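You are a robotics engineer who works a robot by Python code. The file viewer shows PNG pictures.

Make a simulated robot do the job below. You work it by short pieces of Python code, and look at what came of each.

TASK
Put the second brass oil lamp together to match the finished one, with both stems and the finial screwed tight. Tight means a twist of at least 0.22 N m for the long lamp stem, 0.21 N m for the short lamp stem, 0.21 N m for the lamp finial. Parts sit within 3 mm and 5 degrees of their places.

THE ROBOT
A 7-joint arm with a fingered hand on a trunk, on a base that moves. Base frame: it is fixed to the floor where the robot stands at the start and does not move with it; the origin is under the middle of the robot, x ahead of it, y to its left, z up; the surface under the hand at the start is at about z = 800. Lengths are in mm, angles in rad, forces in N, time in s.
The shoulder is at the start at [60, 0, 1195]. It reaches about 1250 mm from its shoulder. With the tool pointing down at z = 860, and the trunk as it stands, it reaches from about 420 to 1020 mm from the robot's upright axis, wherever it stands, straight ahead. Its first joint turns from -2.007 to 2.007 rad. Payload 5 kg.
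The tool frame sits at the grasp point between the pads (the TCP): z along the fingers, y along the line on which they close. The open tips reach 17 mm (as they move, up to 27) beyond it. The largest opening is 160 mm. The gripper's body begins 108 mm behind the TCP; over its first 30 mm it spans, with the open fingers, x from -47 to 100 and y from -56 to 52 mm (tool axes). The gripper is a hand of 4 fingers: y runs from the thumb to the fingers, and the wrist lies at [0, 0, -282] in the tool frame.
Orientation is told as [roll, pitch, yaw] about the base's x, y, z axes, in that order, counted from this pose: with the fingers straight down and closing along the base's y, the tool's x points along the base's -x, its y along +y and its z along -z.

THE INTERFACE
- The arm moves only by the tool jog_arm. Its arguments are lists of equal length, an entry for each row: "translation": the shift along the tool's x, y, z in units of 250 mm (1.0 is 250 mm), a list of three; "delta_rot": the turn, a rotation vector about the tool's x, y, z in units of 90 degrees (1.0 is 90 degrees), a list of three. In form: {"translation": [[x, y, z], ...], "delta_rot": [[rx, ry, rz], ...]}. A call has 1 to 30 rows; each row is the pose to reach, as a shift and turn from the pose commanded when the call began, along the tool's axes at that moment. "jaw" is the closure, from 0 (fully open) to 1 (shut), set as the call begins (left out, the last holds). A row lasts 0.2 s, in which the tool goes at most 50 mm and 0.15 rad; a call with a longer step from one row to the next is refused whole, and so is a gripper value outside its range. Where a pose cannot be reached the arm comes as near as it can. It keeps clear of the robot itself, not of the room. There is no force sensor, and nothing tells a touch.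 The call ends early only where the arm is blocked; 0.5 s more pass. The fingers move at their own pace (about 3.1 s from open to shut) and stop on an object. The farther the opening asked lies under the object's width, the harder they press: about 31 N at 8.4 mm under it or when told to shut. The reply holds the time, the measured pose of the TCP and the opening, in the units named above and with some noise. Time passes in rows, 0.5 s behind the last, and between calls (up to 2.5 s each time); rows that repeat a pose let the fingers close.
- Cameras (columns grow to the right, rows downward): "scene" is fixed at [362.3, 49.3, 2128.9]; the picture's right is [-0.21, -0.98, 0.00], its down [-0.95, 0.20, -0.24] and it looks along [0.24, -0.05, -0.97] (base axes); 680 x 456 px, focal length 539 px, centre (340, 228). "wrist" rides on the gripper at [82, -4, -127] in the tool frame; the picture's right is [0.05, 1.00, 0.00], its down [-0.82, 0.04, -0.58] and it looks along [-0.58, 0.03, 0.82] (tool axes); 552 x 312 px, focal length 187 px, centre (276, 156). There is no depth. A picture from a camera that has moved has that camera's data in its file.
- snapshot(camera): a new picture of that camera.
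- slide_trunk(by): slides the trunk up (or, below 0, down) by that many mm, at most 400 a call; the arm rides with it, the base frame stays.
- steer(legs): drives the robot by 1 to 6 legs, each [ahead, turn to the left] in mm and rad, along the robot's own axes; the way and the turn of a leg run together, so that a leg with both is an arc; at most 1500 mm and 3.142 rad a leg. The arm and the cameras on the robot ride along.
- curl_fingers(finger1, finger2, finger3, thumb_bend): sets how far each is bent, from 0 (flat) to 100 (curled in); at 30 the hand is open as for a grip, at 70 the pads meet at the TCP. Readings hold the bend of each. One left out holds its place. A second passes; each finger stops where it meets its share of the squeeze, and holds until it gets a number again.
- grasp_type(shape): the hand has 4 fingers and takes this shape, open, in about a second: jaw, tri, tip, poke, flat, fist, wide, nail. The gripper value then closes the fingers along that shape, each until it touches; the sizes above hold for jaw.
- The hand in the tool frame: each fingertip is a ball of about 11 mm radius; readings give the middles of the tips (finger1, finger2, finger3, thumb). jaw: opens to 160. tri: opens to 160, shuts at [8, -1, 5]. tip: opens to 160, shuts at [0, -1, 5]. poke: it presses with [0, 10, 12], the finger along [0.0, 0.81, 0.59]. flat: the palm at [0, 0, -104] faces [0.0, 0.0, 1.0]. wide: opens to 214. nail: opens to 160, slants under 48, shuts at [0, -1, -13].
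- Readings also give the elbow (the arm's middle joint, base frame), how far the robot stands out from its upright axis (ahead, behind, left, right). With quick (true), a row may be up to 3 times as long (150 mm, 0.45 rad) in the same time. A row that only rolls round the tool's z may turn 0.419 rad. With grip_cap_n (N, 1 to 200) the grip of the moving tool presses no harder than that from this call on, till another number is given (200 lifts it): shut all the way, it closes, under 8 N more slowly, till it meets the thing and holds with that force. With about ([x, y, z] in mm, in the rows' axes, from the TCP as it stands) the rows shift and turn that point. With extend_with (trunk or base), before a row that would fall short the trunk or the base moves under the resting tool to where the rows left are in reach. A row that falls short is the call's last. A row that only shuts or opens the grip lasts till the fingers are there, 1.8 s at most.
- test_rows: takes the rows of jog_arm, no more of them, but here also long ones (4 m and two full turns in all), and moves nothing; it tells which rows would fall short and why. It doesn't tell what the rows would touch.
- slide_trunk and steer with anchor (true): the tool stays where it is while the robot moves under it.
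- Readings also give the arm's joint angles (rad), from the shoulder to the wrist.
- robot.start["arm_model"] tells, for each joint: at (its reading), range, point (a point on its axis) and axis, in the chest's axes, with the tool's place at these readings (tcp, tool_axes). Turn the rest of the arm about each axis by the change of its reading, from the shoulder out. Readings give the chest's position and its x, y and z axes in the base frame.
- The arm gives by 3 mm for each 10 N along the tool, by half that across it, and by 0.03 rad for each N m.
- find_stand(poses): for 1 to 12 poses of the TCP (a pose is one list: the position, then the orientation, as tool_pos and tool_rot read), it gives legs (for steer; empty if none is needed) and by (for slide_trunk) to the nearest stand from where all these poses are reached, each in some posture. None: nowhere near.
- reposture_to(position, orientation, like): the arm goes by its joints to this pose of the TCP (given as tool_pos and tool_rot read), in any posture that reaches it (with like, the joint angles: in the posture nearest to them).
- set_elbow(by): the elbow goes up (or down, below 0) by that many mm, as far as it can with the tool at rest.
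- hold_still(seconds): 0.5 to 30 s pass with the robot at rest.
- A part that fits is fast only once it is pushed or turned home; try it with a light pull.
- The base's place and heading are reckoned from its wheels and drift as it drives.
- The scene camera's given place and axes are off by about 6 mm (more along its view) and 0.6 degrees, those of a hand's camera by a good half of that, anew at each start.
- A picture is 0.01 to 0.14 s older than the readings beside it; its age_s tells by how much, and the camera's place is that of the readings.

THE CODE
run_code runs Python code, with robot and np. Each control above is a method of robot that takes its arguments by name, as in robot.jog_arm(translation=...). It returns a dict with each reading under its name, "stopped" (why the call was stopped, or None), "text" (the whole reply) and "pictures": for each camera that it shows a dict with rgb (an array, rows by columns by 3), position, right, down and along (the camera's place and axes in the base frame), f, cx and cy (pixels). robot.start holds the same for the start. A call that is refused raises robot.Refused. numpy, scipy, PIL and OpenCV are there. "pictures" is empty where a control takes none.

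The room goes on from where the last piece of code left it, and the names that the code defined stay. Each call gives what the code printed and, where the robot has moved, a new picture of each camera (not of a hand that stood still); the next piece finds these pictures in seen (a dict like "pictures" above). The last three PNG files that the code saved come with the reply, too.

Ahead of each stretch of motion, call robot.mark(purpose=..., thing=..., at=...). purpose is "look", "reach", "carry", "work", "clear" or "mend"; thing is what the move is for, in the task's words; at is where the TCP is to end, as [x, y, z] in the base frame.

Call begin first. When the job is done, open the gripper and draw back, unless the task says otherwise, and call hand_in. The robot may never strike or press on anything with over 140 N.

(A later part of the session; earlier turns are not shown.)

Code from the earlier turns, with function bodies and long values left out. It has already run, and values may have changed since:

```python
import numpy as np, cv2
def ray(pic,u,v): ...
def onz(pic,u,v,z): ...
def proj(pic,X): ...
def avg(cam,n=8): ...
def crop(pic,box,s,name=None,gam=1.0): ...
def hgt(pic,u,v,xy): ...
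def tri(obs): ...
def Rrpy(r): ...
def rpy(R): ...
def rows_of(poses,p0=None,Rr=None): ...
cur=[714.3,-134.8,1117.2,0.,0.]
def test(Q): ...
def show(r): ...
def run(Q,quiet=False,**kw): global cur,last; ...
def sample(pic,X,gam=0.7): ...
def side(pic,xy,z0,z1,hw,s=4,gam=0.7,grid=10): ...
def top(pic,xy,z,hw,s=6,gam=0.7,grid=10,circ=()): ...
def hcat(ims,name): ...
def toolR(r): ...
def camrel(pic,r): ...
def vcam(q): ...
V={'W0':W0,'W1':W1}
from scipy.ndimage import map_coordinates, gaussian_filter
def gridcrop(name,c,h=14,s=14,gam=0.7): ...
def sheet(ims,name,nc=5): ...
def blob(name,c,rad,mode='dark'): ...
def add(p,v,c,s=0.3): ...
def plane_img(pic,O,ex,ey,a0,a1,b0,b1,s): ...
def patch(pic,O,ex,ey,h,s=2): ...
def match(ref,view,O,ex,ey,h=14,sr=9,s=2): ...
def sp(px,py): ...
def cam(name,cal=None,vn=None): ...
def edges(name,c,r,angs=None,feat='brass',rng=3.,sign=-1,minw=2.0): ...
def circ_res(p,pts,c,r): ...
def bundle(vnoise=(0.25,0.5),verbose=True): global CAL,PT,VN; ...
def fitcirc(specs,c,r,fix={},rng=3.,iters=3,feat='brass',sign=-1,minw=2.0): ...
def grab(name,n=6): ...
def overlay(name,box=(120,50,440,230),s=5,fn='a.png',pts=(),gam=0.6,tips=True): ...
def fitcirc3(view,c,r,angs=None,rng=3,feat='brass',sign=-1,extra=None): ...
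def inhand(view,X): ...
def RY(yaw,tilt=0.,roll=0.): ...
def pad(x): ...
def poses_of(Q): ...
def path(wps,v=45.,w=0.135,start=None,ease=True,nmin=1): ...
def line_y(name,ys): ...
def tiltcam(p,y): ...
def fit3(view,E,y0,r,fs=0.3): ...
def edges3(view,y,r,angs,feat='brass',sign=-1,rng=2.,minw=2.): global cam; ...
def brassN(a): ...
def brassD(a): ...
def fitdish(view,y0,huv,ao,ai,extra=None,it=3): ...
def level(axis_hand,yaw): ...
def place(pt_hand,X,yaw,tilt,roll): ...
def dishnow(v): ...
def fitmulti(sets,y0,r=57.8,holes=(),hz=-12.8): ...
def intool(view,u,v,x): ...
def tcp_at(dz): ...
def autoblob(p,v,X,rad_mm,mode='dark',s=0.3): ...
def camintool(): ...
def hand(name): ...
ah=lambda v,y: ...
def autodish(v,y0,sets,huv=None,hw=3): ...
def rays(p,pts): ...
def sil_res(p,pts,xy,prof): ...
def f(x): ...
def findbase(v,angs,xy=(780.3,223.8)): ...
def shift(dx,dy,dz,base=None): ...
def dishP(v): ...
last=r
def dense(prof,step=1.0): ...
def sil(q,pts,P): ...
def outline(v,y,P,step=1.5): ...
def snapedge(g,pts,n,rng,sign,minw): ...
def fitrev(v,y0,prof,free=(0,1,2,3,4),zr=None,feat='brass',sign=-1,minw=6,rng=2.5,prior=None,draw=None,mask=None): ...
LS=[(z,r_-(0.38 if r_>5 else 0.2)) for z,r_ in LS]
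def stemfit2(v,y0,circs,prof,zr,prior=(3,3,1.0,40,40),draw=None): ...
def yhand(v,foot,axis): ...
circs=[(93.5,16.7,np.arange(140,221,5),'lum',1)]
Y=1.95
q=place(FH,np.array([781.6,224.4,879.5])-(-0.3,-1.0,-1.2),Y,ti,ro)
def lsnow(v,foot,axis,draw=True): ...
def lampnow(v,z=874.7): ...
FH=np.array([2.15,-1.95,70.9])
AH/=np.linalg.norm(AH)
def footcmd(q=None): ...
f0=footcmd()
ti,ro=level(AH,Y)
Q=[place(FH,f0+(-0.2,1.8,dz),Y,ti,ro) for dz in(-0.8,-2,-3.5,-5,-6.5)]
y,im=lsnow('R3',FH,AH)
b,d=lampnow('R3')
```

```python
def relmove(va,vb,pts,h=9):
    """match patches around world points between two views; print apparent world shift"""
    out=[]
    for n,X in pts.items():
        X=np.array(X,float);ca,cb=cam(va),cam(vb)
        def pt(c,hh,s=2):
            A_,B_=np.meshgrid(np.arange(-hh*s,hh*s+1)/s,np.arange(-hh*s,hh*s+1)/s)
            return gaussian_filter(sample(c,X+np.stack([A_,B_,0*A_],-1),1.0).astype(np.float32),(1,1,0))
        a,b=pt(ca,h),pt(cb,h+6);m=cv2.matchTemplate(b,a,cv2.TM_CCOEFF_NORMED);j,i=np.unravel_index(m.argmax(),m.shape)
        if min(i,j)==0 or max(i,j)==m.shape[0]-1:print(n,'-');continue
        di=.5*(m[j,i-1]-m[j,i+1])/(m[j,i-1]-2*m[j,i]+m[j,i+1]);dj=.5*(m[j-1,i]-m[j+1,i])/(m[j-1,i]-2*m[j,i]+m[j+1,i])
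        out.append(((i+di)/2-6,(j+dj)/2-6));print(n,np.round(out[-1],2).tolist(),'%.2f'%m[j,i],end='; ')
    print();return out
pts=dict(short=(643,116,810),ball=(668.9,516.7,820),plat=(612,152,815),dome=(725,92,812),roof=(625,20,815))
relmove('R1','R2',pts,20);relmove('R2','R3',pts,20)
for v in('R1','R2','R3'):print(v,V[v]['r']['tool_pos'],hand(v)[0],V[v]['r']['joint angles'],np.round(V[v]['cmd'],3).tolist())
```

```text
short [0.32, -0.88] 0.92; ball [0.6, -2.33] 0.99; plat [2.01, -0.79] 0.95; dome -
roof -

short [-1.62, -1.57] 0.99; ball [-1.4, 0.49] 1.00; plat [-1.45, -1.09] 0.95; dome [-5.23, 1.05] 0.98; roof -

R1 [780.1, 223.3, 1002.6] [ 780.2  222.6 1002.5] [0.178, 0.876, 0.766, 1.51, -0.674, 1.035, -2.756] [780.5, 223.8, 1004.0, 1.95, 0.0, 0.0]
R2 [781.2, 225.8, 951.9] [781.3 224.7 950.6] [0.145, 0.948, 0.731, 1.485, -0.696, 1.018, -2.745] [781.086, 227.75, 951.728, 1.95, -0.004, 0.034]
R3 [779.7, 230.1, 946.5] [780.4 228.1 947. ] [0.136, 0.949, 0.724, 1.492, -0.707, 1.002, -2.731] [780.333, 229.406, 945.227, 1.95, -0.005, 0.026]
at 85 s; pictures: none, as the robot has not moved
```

```python
r=run([shift(0,-0.4,3),shift(-0.3,-2.2,4.3)]);grab('R4',3)
y,im=lsnow('R4',FH,AH);b,d=lampnow('R4')
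def studest(b,d):return (b+d[:2]-(0.9,-0.4))/2+(0.1,0)
print('foot-stud',y[:2]-studest(b,d),'z',y[2]-1.3)
```

```text
t 85.8 pos [781.0, 227.7, 949.6] rot [0.028, 0.009, 1.946] w 16.7 stopped None
 cmd [780.033, 227.206, 949.527, 1.95, -0.005, 0.026] q [0.141, 0.944, 0.726, 1.496, -0.703, 1.005, -2.735] elbow [483.3, -32.9, 1460.7] chest [0.1, 0.3, 1195.5]
 bend [27.0, 66.0, 27.0, 66.0] tips [[29.7, 95.1, 5.5], [-0.2, 19.4, 6.6], [-29.5, 94.2, 5.2], [-0.4, -19.4, 3.0]]
R4 TCP [778.7 227.3 949.2] rpy [0.0288 0.0067 1.9491] err [-1.3  0.1 -0.3]
R4 foot [779.83 225.14 879.54] tilt [ 1. -3.] [13] 100 med 0.21 | hand foot [ 2.   -2.25 69.68] axis [   6.   32. -999.]
base in R4 [779.66, 225.08] 54 med 0.19
circle [780.72 224.54 874.7   55.3 ] n [29] med res 0.11
foot-stud [-0.   0.1] z 878.2400719719044
at 86 s; pictures: scene, wrist
```

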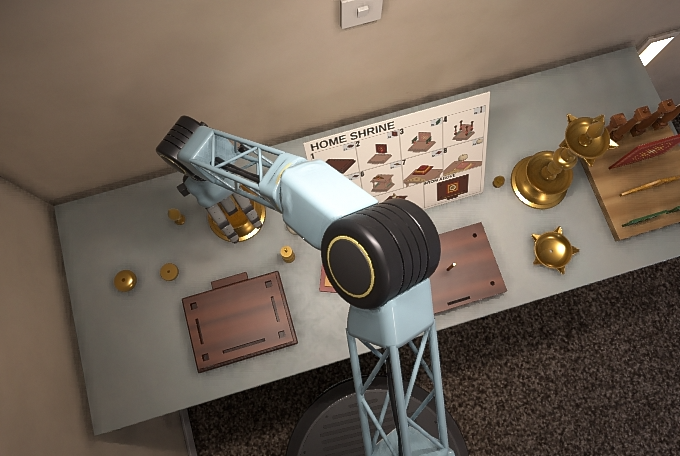

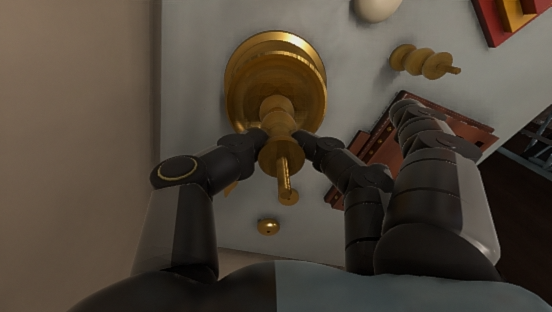

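```python
FH=np.array([2.05,-2.2,71.0]);AH=np.array([0.005,0.031,-1]);AH/=np.linalg.norm(AH)
r=run([shift(0,0,-dz) for dz in(1.5,3,4.5,6)]);grab('R5',3)
y,im=lsnow('R5',FH,AH);b,d=lampnow('R5')
print('foot-stud',y[:2]-studest(b,d),'z',y[2]-1.3)
```

```text
t 87.0 pos [780.0, 225.9, 943.1] rot [0.028, 0.009, 1.946] w 16.7 stopped None
 cmd [780.033, 227.206, 943.527, 1.95, -0.005, 0.026] q [0.14, 0.951, 0.723, 1.499, -0.709, 0.997, -2.731] elbow [484.9, -31.9, 1457.5] chest [0.1, 0.4, 1195.5]
 bend [27.0, 66.0, 27.0, 66.0] tips [[29.7, 95.1, 5.5], [-0.2, 19.4, 6.6], [-29.5, 94.2, 5.2], [-0.4, -19.4, 3.0]]
R5 TCP [779.3 226.8 943.3] rpy [0.0274 0.0095 1.9477] err [-0.7 -0.4 -0.2]
R5 foot [781.32 224.05 873.91] tilt [ -4. -16.] [13] 103 med 0.19 | hand foot [ 2.66 -2.77 69.38] axis [  -0.   41. -999.]
base in R5 [780.96, 225.04] 54 med 0.23
circle [782.06 224.73 874.7   55.3 ] n [27] med res 0.10
foot-stud [ 0.2 -1. ] z 872.6051724691953
at 87 s; pictures: scene, wrist
```

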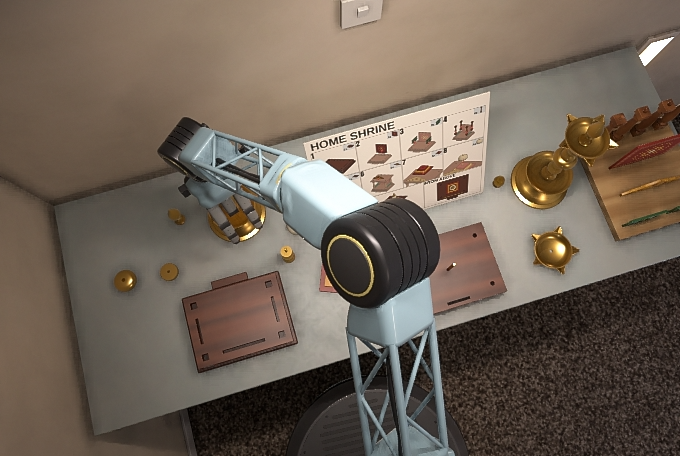

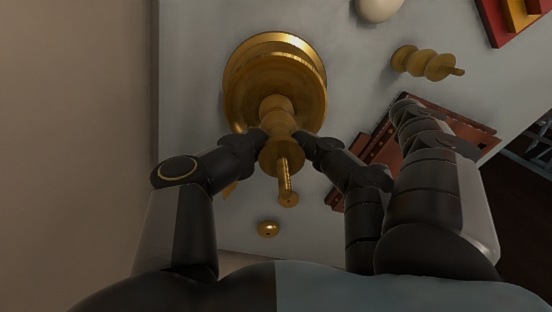

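```python
r=run([shift(0.5,-0.1,-1.3),shift(0.9,-0.2,-2.7),shift(0.9,-0.2,-4)]);grab('R6',3)
y,im=lsnow('R6',(2.6,-2.7,70.8),(0,.04,-1));b,d=lampnow('R6')
print('foot-stud',y[:2]-studest(b,d),'z',y[2]-1.3)
```

```text
t 87.7 pos [781.2, 226.8, 941.2] rot [0.028, 0.009, 1.946] w 16.4 stopped None
 cmd [780.933, 227.006, 939.527, 1.95, -0.005, 0.026] q [0.138, 0.955, 0.721, 1.496, -0.709, 0.995, -2.733] elbow [485.3, -30.9, 1458.4] chest [-0.2, 0.2, 1195.6]
 bend [27.0, 66.0, 27.0, 66.0] tips [[29.7, 95.1, 5.5], [-0.2, 19.4, 6.6], [-29.5, 94.2, 5.2], [-0.4, -19.4, 3.0]]
R6 TCP [780.4 226.3 942.8] rpy [0.0272 0.0091 1.9489] err [-0.5 -0.7  3.3]
R6 foot [781.34 223.86 873.29] tilt [-2.  4.] [14] 100 med 0.21 | hand foot [ 2.01 -1.84 69.54] axis [    9.    22. -1000.]
base in R6 [781.14, 224.69] 54 med 0.16
circle [782.22 224.49 874.7   55.3 ] n [33] med res 0.12
foot-stud [ 0.  -0.9] z 871.991807009305
at 88 s; pictures: scene, wrist
```

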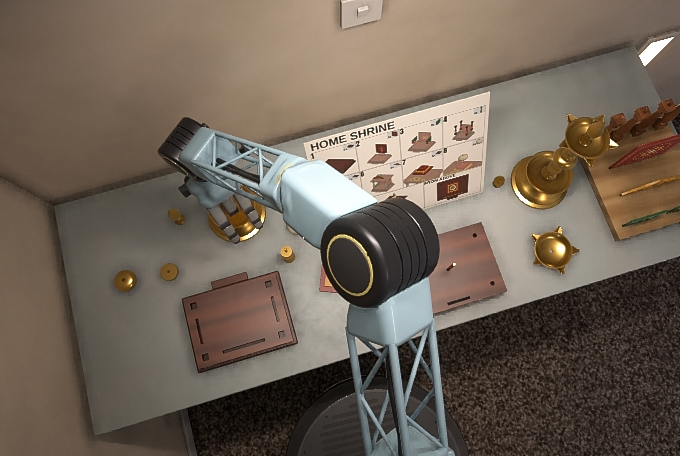

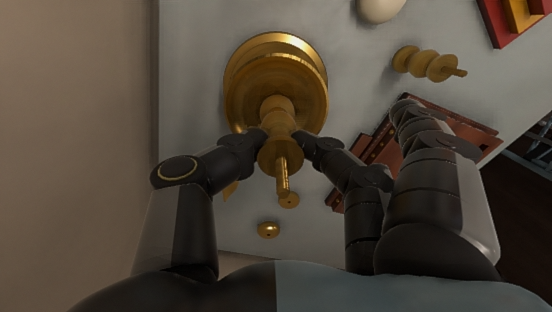

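```python
CAM_P=np.array([82.,-4.2,-127.4])
G=np.array([1.6,0.6,5.]);Gw=np.array(cur[:3])+RY(*cur[3:])@G;print(Gw)
robot.mark(purpose="work",thing="long lamp stem",at=[781,225,940])
n=22;yaws=1.95-np.cumsum(np.r_[0.07,np.full(n-2,0.145),0.1]);t0,r0=cur[4],cur[5]
Q=[place(G,Gw+(0,0,0.4),yw,t0*max(0,1-(k+1)/8),r0*max(0,1-(k+1)/8)) for k,yw in enumerate(yaws)]
r=run(Q);grab('T1',3)
y,im=lsnow('T1',(1.5,0,70.8),(0,0,-1));b,d=lampnow('T1')
print('foot-stud',y[:2]-studest(b,d),'z',y[2]-1.3)
hcat([im,top(cam('T1'),b,874.7,70,7,circ=[57.8,55.3])],'a.png')
```

```text
[780.9 225.2 934.6]
t 92.5 pos [781.6, 222.5, 940.9] rot [-0.001, -0.001, -1.124] w 16.1 stopped None
 cmd [781.014, 223.525, 939.952, -1.12, -0.0, 0.0] q [-0.284, 0.808, 0.023, 1.524, -0.023, 0.81, -0.131] elbow [435.1, 110.3, 1507.7] chest [-0.2, 0.2, 1195.4]
 bend [27.0, 66.0, 27.0, 66.0] tips [[29.7, 95.1, 5.5], [-0.1, 17.8, 5.4], [-29.5, 94.2, 5.2], [0.0, -19.9, 3.1]]
T1 TCP [781.2 221.3 941.4] rpy [-0.002   0.0003 -1.1239] err [ 0.2 -2.2  1.4]
T1 foot [779.82 224.56 875.44] tilt [-27. -14.] [12] 107 med 0.19 | hand foot [ 3.5   0.32 65.92] axis [   30.    -3. -1000.]
base in T1 [780.67, 223.06] 54 med 0.13
circle [781.65 223.44 874.7   55.3 ] n [31] med res 0.10
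foot-stud [-1.   1.1] z 874.1409257436679
at 92 s; pictures: scene, wrist, a.png
```

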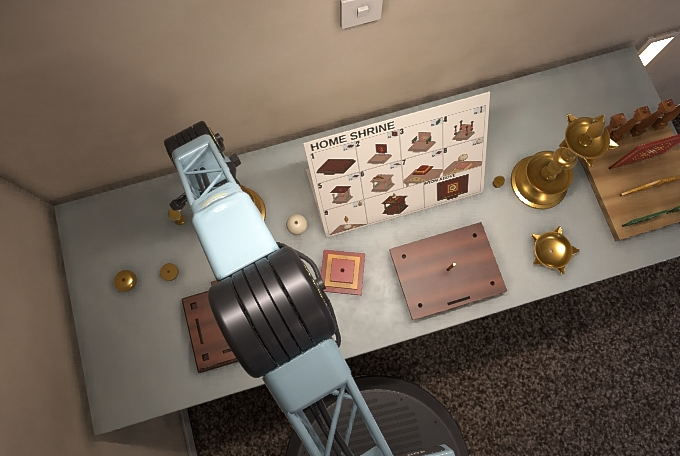

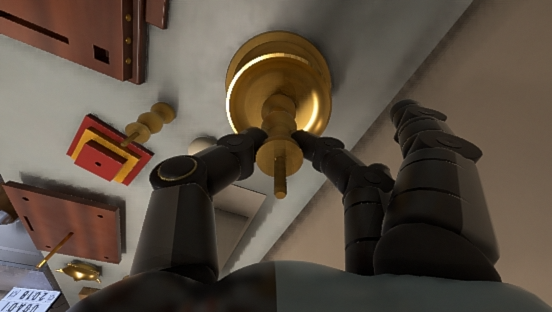

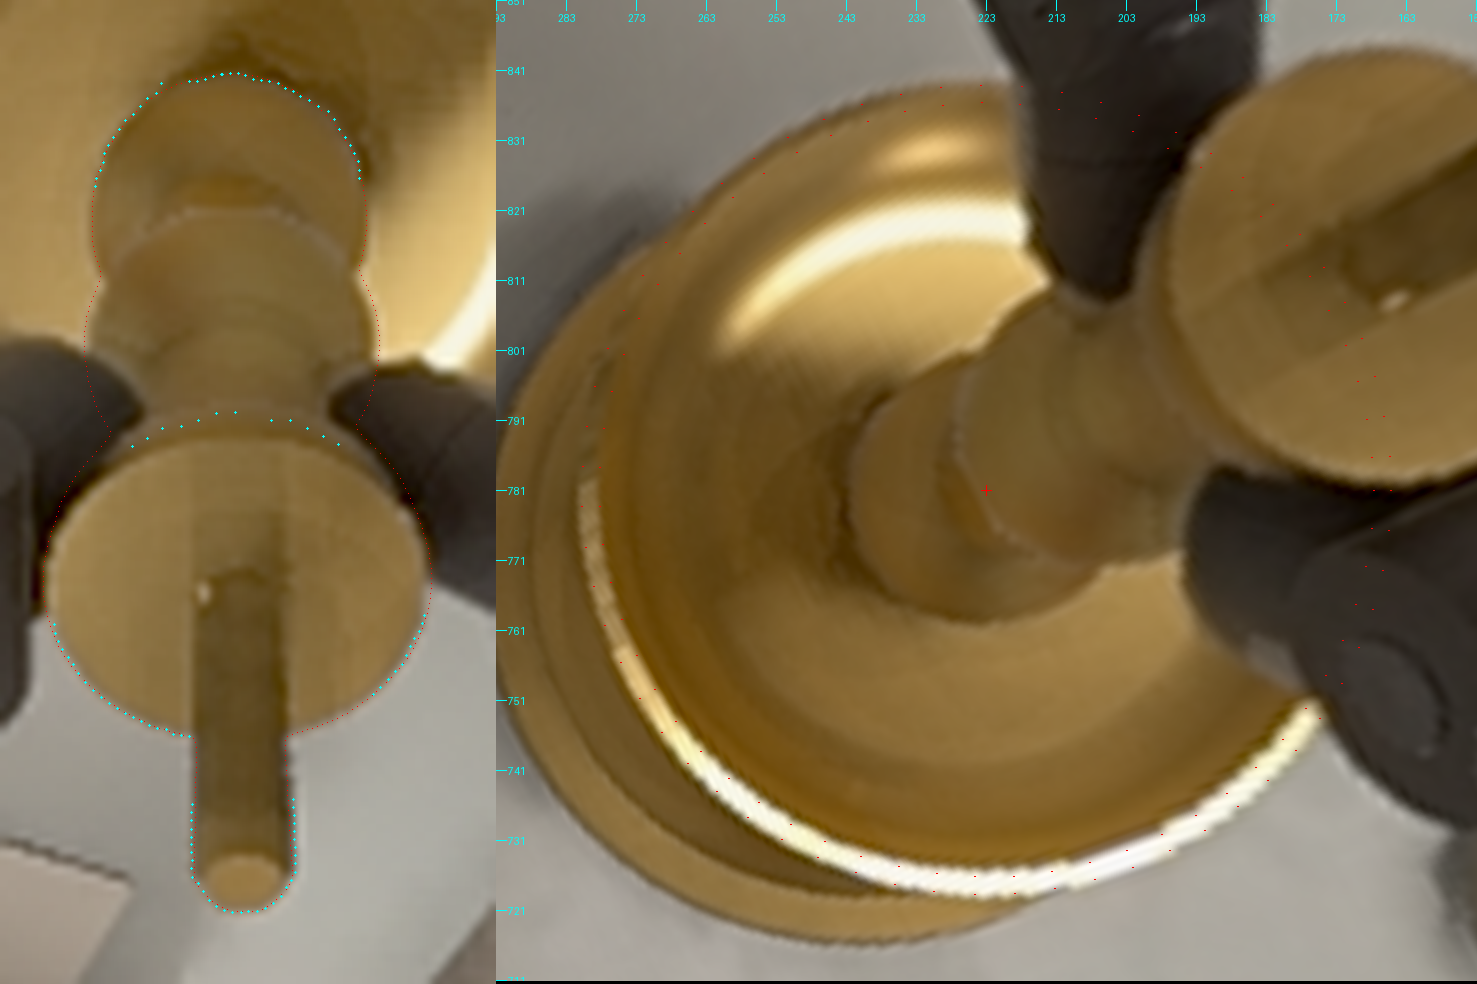

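```python
def lsz(v,z0,sg=0,xy=None,draw=False,prior=(3,3,3,40,40)):
    b,d=lampnow2(v);st=studest(b,d) if xy is None else xy
    cs=[(93.5,16.7,np.arange(140,221,5),'lum',sg)]
    zr=[(93,94,'lum',0,lambda p,n:(n[:,1]>0.25)),(120,130,'lum',0,None)]
    y,im=stemfit2(v,np.r_[st,z0,0,0],cs,LS,zr,prior=(0.01,0.01,30,0.1,0.1),draw=((250,85,312,215),8))
    y2=stemfit2(v,np.r_[st,y[2],0,0],cs,LS,zr,prior=(0.01,0.01,30,100,100))
    return y,im
def lampnow2(v,z=874.7):
    az=np.degrees(V[v]['cmd'][3])
    b=findbase(v,np.arange(100,261,3)+az);d=fitcirc([(v,np.arange(130,231,3)+az)],(782,224,z),55.3,fix={2:z,3:55.3},feat='lum',sign=1)
    return b,d
ims=[lsz('R6',873.3,1)[1],lsz('T1',872,-1)[1]];hcat(ims,'a.png')
```

```text
base in R6 [781.14, 224.69] 54 med 0.16
circle [781.87 224.5  874.7   55.3 ] n [22] med res 0.11
R6 foot [781.16 224.8  872.35] tilt [0. 0.] [14] 65 med 0.24 | hand foot [ 1.07 -1.36 70.47] axis [    9.    27. -1000.]
R6 foot [781.15 224.8  873.19] tilt [6. 5.] [14] 69 med 0.15 | hand foot [ 1.08 -1.33 69.63] axis [   17.    25. -1000.]
base in T1 [780.67, 223.06] 54 med 0.13
circle [781.6  223.39 874.7   55.3 ] n [28] med res 0.10
T1 foot [780.78 223.42 870.99] tilt [-0. -0.] [17] 74 med 0.34 | hand foot [ 2.06  0.71 70.37] axis [    0.    -2. -1000.]
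T1 foot [780.79 223.42 871.97] tilt [-8. -6.] [17] 74 med 0.14 | hand foot [ 2.06  0.71 69.39] axis [   10.    -4. -1000.]
at 92 s; pictures: a.png
```

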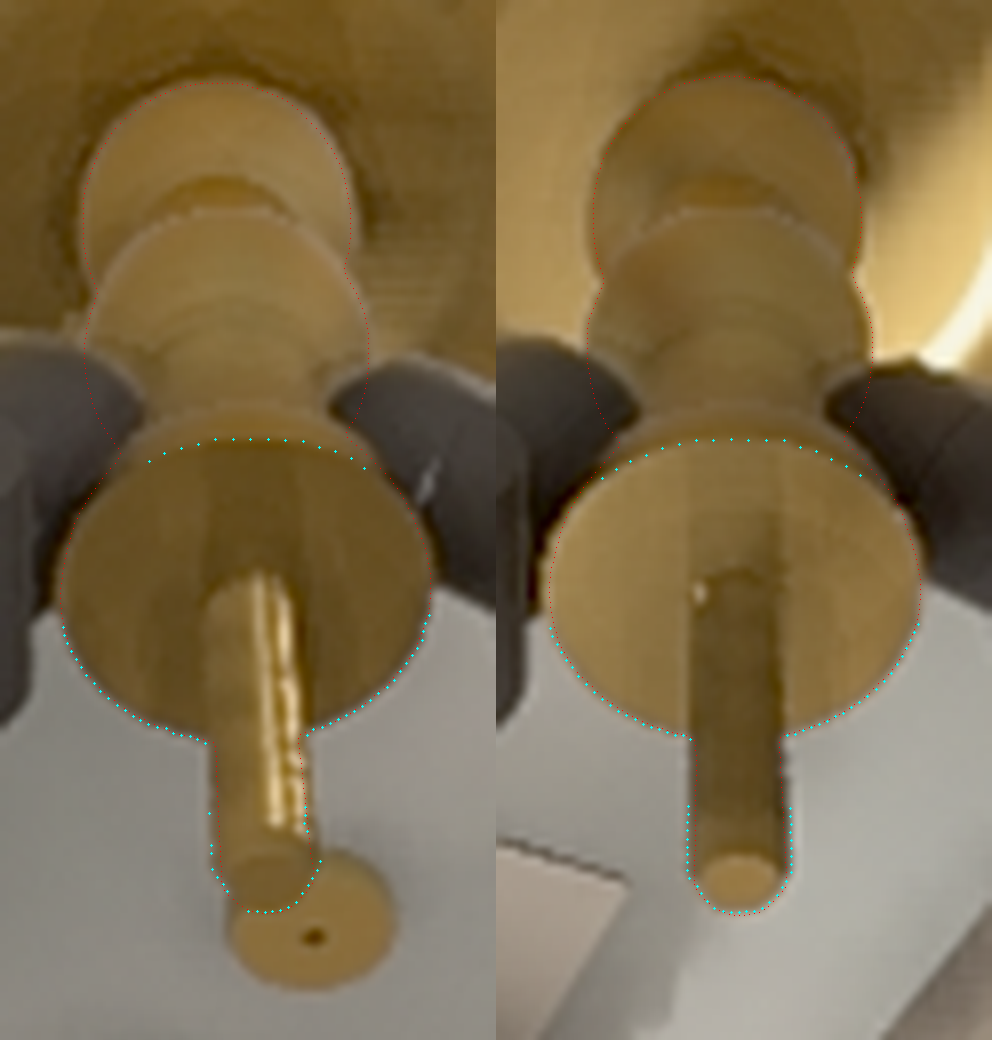

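```python
print([l for l in last['text'].split('\n') if 'allow' in l])
Gw=np.array(cur[:3])+RY(*cur[3:])@G+(0,0.5,0)
n=22;yaws=cur[3]-np.cumsum(np.r_[0.08,np.full(n-2,0.148),0.1])
Q=[place(G,Gw+(0,0,-0.9*(k+1)/n),yw,0,0) for k,yw in enumerate(yaws)];print(test(Q))
r=run(Q);grab('T2',3);print([l for l in last['text'].split('\n') if 'allow' in l])
y,im=lsz('T2',870,0);hcat([im,overlay('T2',box=(176,20,376,220),s=5,fn=None)],'a.png')
```

```text
["joints allow a turn about the tool's z of: [3.84, -3.491]"]
every row is in reach
fingertips at the last pose, as now bent (base frame): [[708.0, 159.0, 934.0], [764.0, 219.0, 933.0], [682.0, 213.0, 934.0], [798.0, 236.0, 936.0]]
t 97.2 pos [780.8, 226.6, 939.9] rot [0.004, 0.002, 2.022] w 15.5 stopped None
 cmd [780.697, 227.427, 939.052, -4.26, 0.0, 0.0] q [-0.75, 0.937, -0.707, 1.518, 0.695, 0.953, 2.522] elbow [388.5, 270.1, 1463.7] chest [1.6, 1.3, 1194.4]
 bend [27.0, 66.0, 27.0, 66.0] tips [[29.7, 95.1, 5.5], [0.4, 19.1, 6.4], [-29.5, 94.2, 5.2], [-0.5, -18.7, 3.1]]
T2 TCP [782.2 226.7 940.1] rpy [0.002  0.001  2.0225] err [ 1.5 -0.7  1.1]
["joints allow a turn about the tool's z of: [0.698, -6.283]"]
base in T2 [782.65, 224.57] 54 med 0.22
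circle [783.49 224.35 874.7   55.3 ] n [29] med res 0.09
T2 foot [782.72 224.66 869.85] tilt [ 0. -0.] [15] 64 med 0.28 | hand foot [ 2.02  0.25 70.28] axis [    1.     2. -1000.]
T2 foot [782.72 224.66 870.55] tilt [7. 0.] [15] 62 med 0.13 | hand foot [ 2.02  0.24 69.57] axis [    8.     5. -1000.]
at 97 s; pictures: scene, wrist, a.png
```

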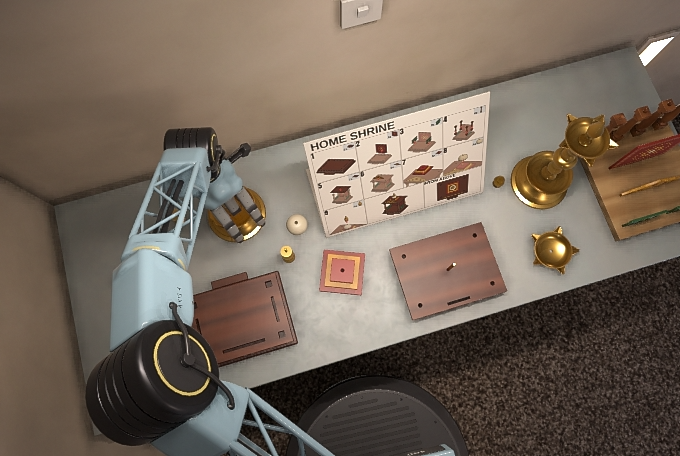

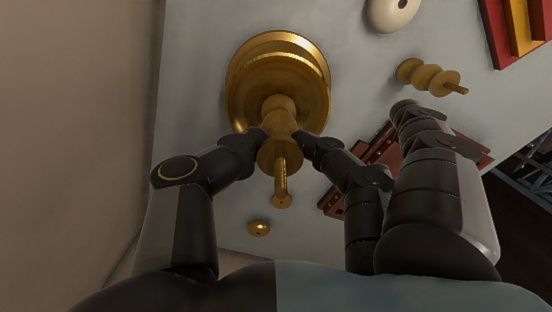

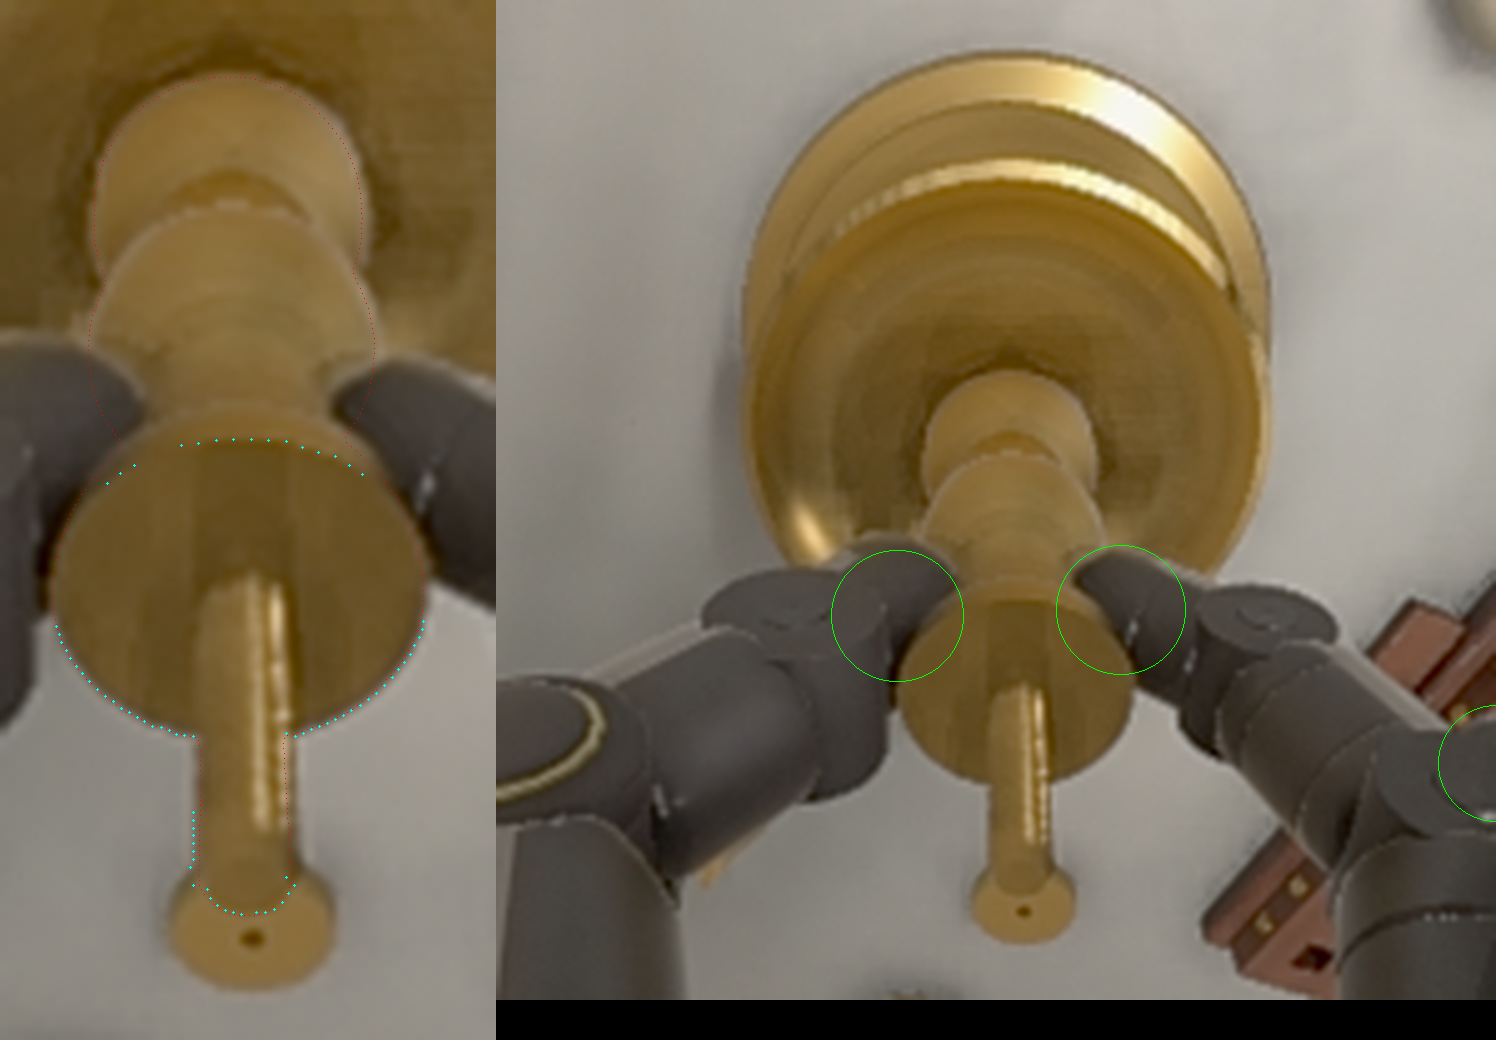

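```python
_rows_of=rows_of
def rows_of(poses,p0=None,Rr=None):
    T,D=_rows_of(poses,p0,Rr);D=np.array(D)
    if np.abs(D[:,:2]).max()<1e-6: D[:,2]=np.unwrap(np.r_[0,D[:,2]],period=4)[1:];D[:,:2]=0
    return T,D.tolist()
def spin(y0,y1,step=0.4):
    n=int(np.ceil(abs(y1-y0)/step+0.9));w=np.ones(n);w[0]=.55;w[-1]=.55
    return y0+(y1-y0)*np.cumsum(w)/w.sum()
AX=np.array([780.9,225.4])
def unwind(y1,z1,jaw,wait=2,xy=None):
    xy=AX if xy is None else xy;c=list(cur);ys=spin(c[3],y1);n=len(ys);s=np.clip((np.arange(n)-1)/(n-4),0,1);s=s*s*(3-2*s)
    Q=[c]*wait+[[c[0]+(xy[0]-c[0])*k,c[1]+(xy[1]-c[1])*k,c[2]+(z1-c[2])*k,yw,0,0] for k,yw in zip(s,ys)]
    return run(Q,jaw=jaw)
r=unwind(2.1,920.0,0.68,wait=3);grab('T3',3);print([l for l in last['text'].split('\n') if 'allow' in l])
def lsz(v,z0,sg=0,box=(245,85,317,260),sc=6):
    b,d=lampnow2(v);st=studest(b,d)
    cs=[(93.5,16.7,np.arange(140,221,5),'lum',sg)]
    zr=[(93,94,'lum',0,lambda p,n:(n[:,1]>0.25)),(120,130,'lum',0,None)]
    return stemfit2(v,np.r_[st,z0,0,0],cs,LS,zr,prior=(0.01,0.01,30,100,100),draw=(box,sc))
y,im=lsz('T3',870.5,0);hcat([im,overlay('T3',box=(176,50,376,260),s=5,fn=None)],'a.png')
```

```text
Traceback (most recent call last):
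  File "code72", line 15, in <module>
    r=unwind(2.1,920.0,0.68,wait=3);grab('T3',3);print([l for l in last['text'].split('\n') if 'allow' in l])
  File "code72", line 14, in unwind
    return run(Q,jaw=jaw)
  File "code4", line 49, in run
    r=robot.jog_arm(translation=T,delta_rot=D,**kw);last=r
Refused: row 10 steps farther than a row can; nothing moved
at 97 s; pictures: scene, wrist
```

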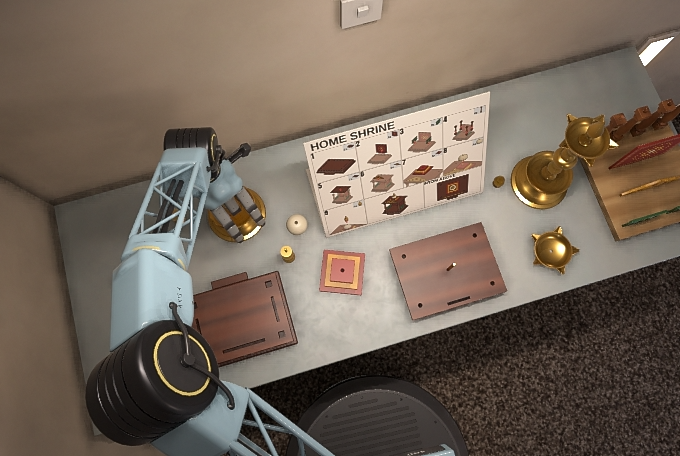

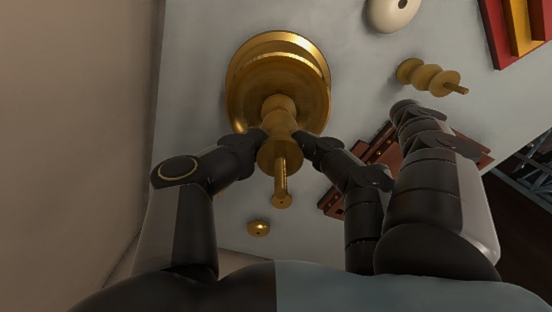

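```python
def unwind(y1,z1,jaw,wait=2,xy=None):
    xy=AX if xy is None else xy;c=list(cur);ys=spin(c[3],y1);n=len(ys);s=np.clip((np.arange(n)-1)/(n-3),0,1)
    Q=[c]*wait+[[c[0]+(xy[0]-c[0])*k,c[1]+(xy[1]-c[1])*k,c[2]+(z1-c[2])*k,yw,0,0] for k,yw in zip(s,ys)]
    return run(Q,jaw=jaw)
r=unwind(2.1,920.0,0.68,wait=3);grab('T3',3);print([l for l in last['text'].split('\n') if 'allow' in l])
def lsz(v,z0,sg=0,box=(245,85,317,260),sc=6):
    b,d=lampnow2(v);st=studest(b,d)
    cs=[(93.5,16.7,np.arange(140,221,5),'lum',sg)]
    zr=[(93,94,'lum',0,lambda p,n:(n[:,1]>0.25)),(120,130,'lum',0,None)]
    return stemfit2(v,np.r_[st,z0,0,0],cs,LS,zr,prior=(0.01,0.01,30,100,100),draw=(box,sc))
y,im=lsz('T3',870.5,0);hcat([im,overlay('T3',box=(176,50,376,260),s=5,fn=None)],'a.png')
```

```text
t 103.1 pos [779.2, 225.0, 919.5] rot [0.003, 0.004, 2.103] w 51.6 stopped None
 cmd [780.9, 225.4, 920.0, 2.1, 0.0, 0.0] q [0.169, 0.986, 0.756, 1.525, -0.784, 0.951, -2.841] elbow [494.0, -45.2, 1443.4] chest [-0.4, 0.5, 1195.4]
 bend [2.0, 57.0, 2.0, 57.0] tips [[29.8, 122.9, -13.3], [0.7, 36.8, 6.4], [-30.2, 124.8, -15.2], [0.5, -38.8, 4.7]]
T3 TCP [780.  224.2 919.9] rpy [0.0017 0.0044 2.1036] err [-0.9 -1.2 -0.1]
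["joints allow a turn about the tool's z of: [6.283, -0.349]"]
base in T3 [780.65, 224.53] 54 med 0.13
circle [784.1  223.48 874.7   55.3 ] n [31] med res 0.29
T3 foot [782.03 224.2  871.33] tilt [ 6. -8.] [15] 75 med 0.19 | hand foot [ 0.8  -1.8  48.62] axis [    5.    12. -1000.]
at 103 s; pictures: scene, wrist, a.png
```

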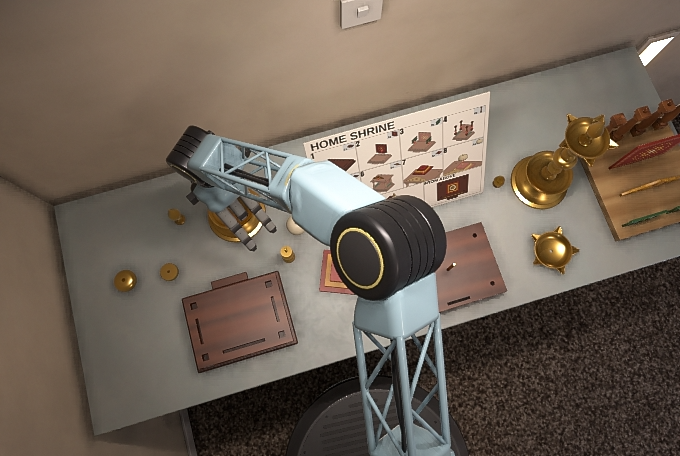

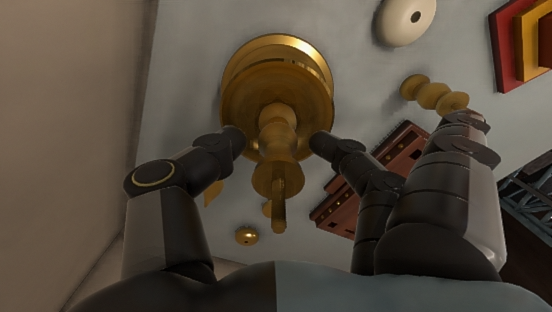

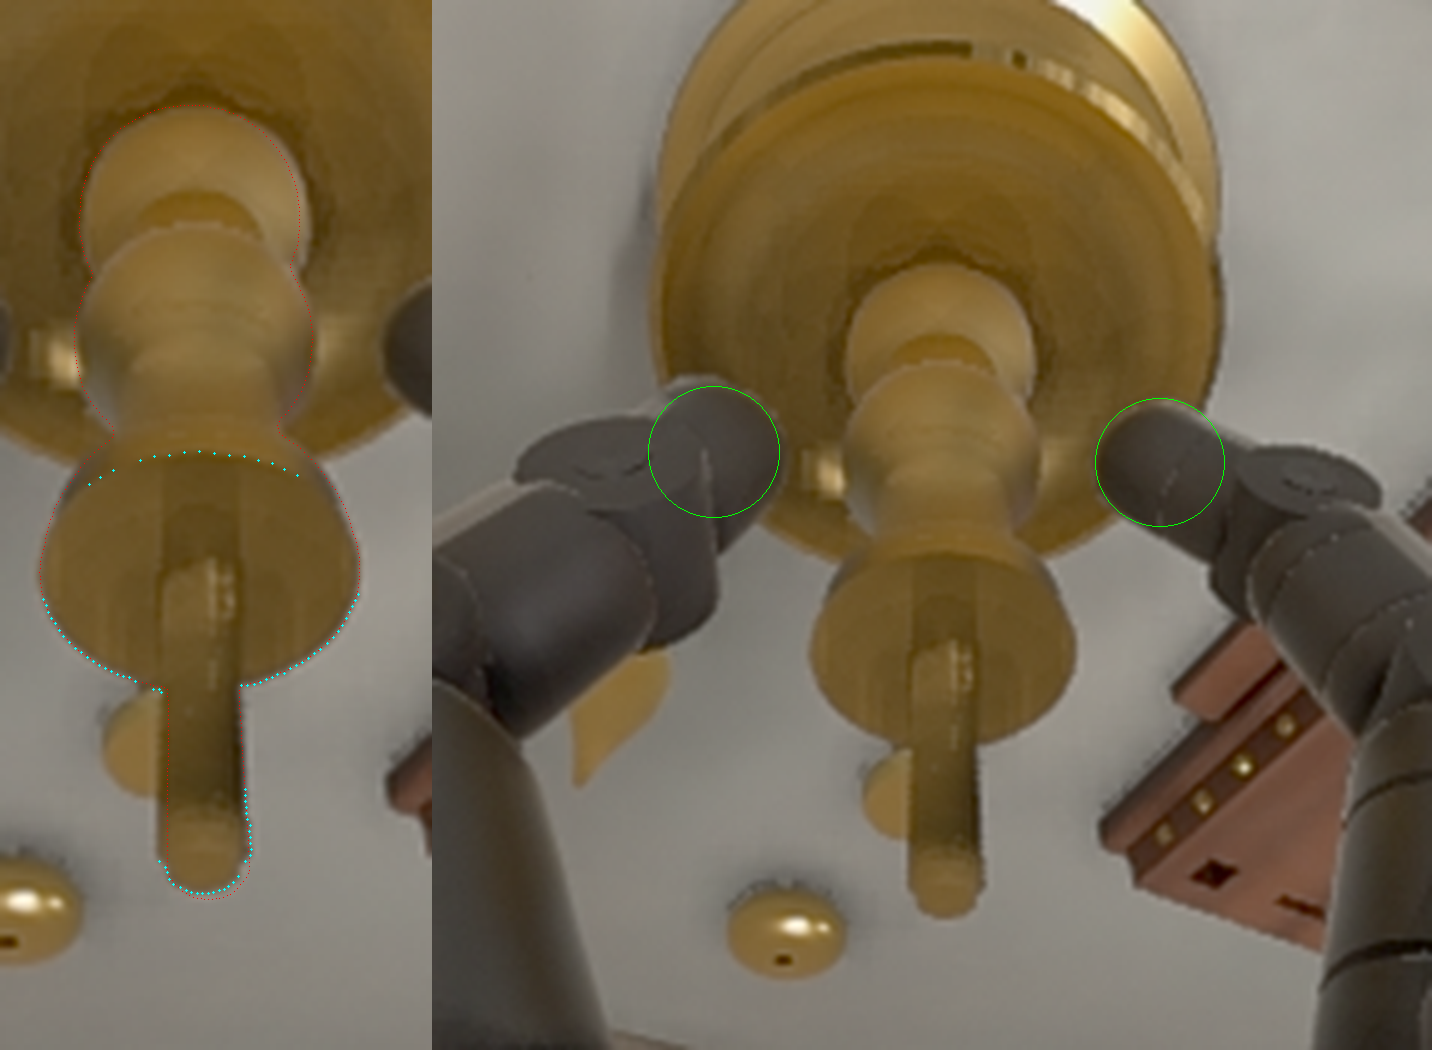

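```python
AX=np.array([781.3,225.5]);PITCH=2.0
def turn(y1,cap,wait=6,extra=0.,step=0.4,xy=None):
    xy=AX if xy is None else xy;c=[xy[0],xy[1],cur[2],cur[3],0,0];ys=spin(c[3],y1,step)
    Q=[c]*wait+[[xy[0],xy[1],c[2]-extra*min(1,(k+1)/3)-PITCH*(c[3]-yw)/(2*np.pi),yw,0,0] for k,yw in enumerate(ys)]
    return run(Q,jaw=1.0,grip_cap_n=cap)
def studest(b,d=None):return b+(0.1,0)
def lampnow2(v,z=874.7):
    az=np.degrees(V[v]['cmd'][3]);return findbase(v,np.arange(100,261,3)+az),None
y,im=lsz('T3',870.5,0)
r=turn(-4.4,12);grab('T4',3)
y,im=lsz('T4',868.5,0);hcat([im,overlay('T4',box=(176,50,376,260),s=5,fn=None)],'a.png')
```

```text
base in T3 [780.65, 224.53] 54 med 0.13
T3 foot [780.75 224.53 870.97] tilt [6. 5.] [15] 83 med 0.23 | hand foot [-0.13 -0.86 48.98] axis [   12.     0. -1000.]
t 109.6 pos [779.9, 223.9, 918.3] rot [-0.002, -0.003, 1.879] w 27.6 stopped None
 cmd [781.3, 225.5, 917.931, -4.4, 0.0, 0.0] q [-0.754, 0.972, -0.717, 1.529, 0.75, 0.929, 2.623] elbow [394.0, 273.4, 1452.2] chest [-0.4, 0.7, 1195.6]
 bend [23.0, 64.0, 27.0, 62.0] tips [[30.2, 98.9, 3.1], [0.2, 22.5, 7.7], [-30.4, 94.7, 4.2], [-0.4, -28.1, 4.2]]
T4 TCP [780.3 224.4 917.3] rpy [-0.002  -0.0033  1.8797] err [-1.  -1.1 -0.7]
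base in T4 [781.44, 224.64] 54 med 0.24
T4 foot [781.54 224.64 868.45] tilt [9. 1.] [15] 82 med 0.25 | hand foot [ 0.33 -1.16 48.81] axis [    5.    -1. -1000.]
at 110 s; pictures: scene, wrist, a.png
```

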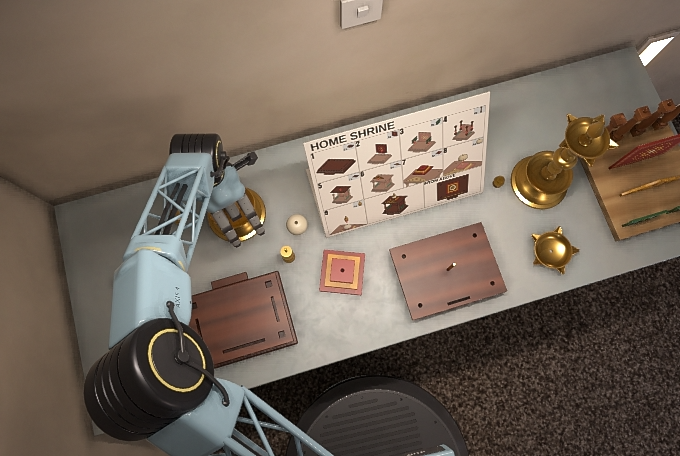

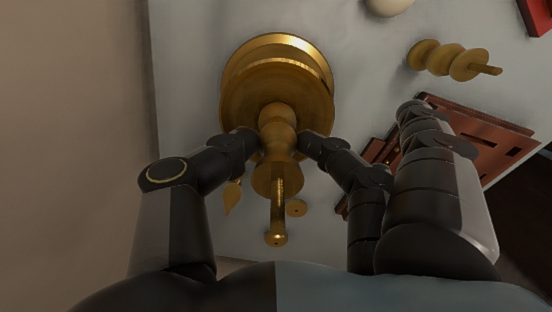

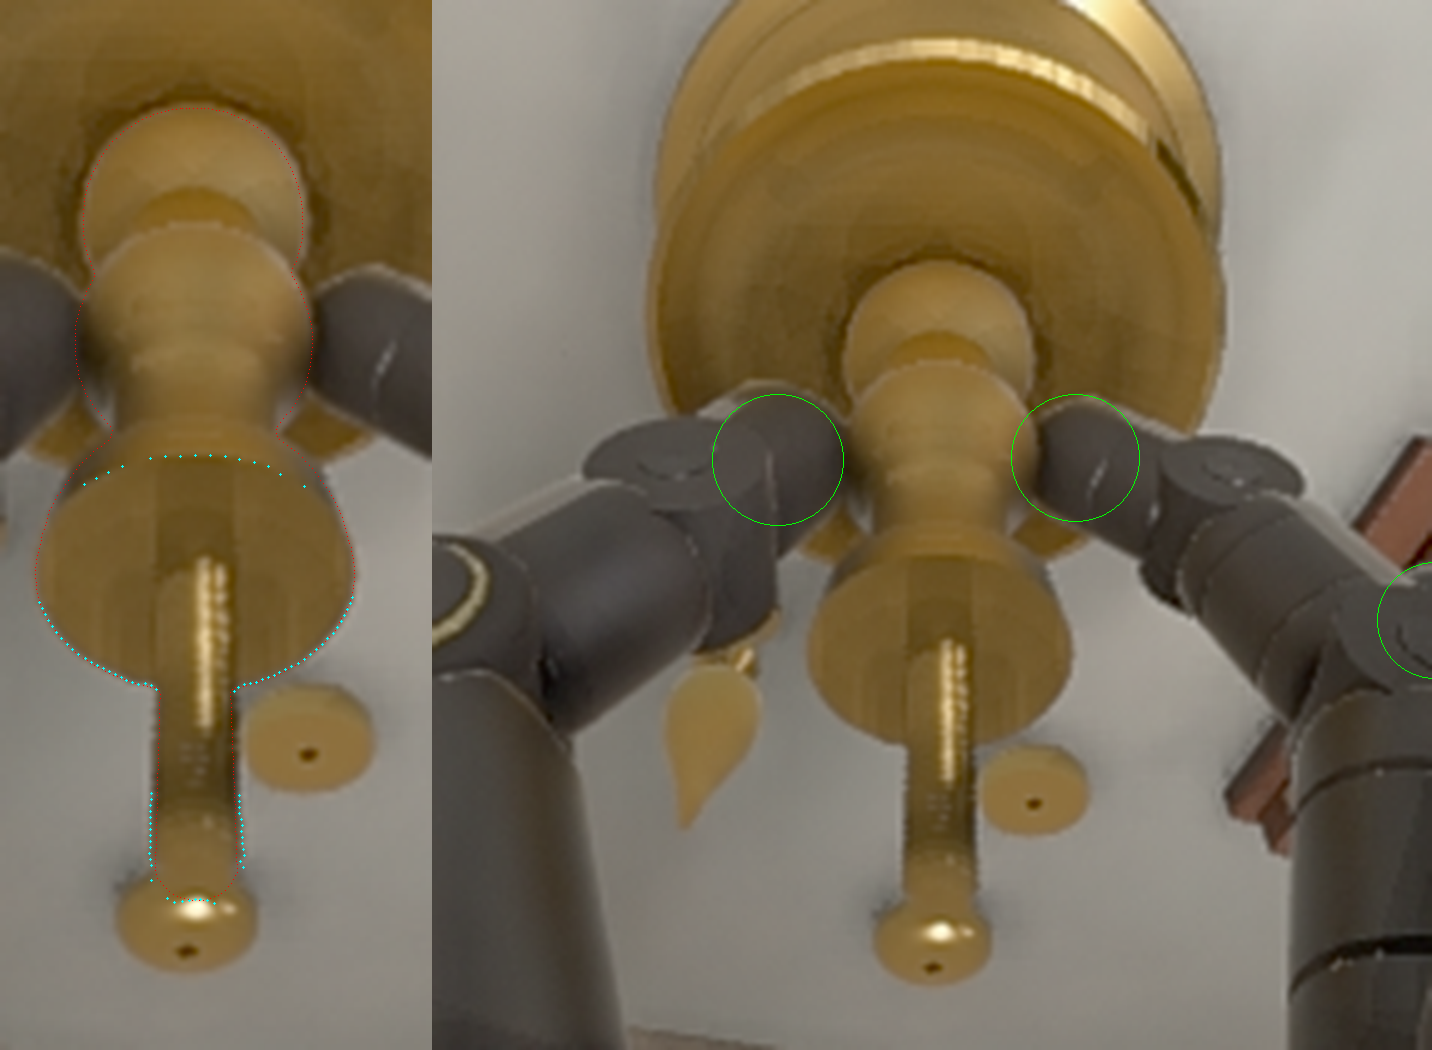

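```python
AX=np.array([781.5,225.5])
r=unwind(2.1,cur[2],0.72,wait=2);grab('T5',2);y,im=lsz('T5',868.5,0)
r=turn(-4.4,12);grab('T6',3)
y,im2=lsz('T6',866.5,0);hcat([im,im2,overlay('T6',box=(176,50,376,260),s=5,fn=None)],'a.png')
```

```text
t 115.2 pos [780.8, 224.3, 916.4] rot [-0.001, 0.002, 2.104] w 46.3 stopped None
 cmd [781.5, 225.5, 917.931, 2.1, 0.0, 0.0] q [0.173, 0.991, 0.761, 1.524, -0.791, 0.949, -2.838] elbow [494.7, -44.5, 1441.4] chest [0.5, 0.5, 1193.9]
 bend [1.0, 59.0, 2.0, 58.0] tips [[29.7, 125.1, -15.5], [0.0, 33.7, 5.9], [-29.9, 123.9, -14.4], [-0.4, -35.8, 4.3]]
T5 TCP [782.2 224.1 916.8] rpy [-0.0032  0.0016  2.1033] err [ 0.7 -1.4 -1.2]
base in T5 [781.42, 224.44] 54 med 0.18
T5 foot [781.52 224.44 869.38] tilt [9. 3.] [15] 83 med 0.25 | hand foot [-0.67  0.6  47.38] axis [   11.    -1. -1000.]
t 121.6 pos [780.8, 224.1, 914.9] rot [-0.001, 0.005, 1.876] w 28.7 stopped None
 cmd [781.5, 225.5, 915.862, -4.4, 0.0, 0.0] q [-0.757, 0.979, -0.721, 1.524, 0.747, 0.929, 2.634] elbow [392.0, 275.5, 1448.4] chest [0.4, 0.7, 1194.2]
 bend [27.0, 63.0, 27.0, 63.0] tips [[29.9, 94.2, 4.2], [0.7, 24.9, 5.5], [-29.6, 93.7, 5.2], [0.4, -26.1, 3.9]]
T6 TCP [781.9 225.1 916.5] rpy [-0.0017  0.0028  1.8744] err [ 0.4 -0.4  0.6]
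base in T6 [781.17, 224.77] 54 med 0.16
T6 foot [781.27 224.77 868.61] tilt [2. 5.] [17] 82 med 0.16 | hand foot [ 0.02  0.78 47.86] axis [    7.    -6. -1000.]
at 122 s; pictures: scene, wrist, a.png
```

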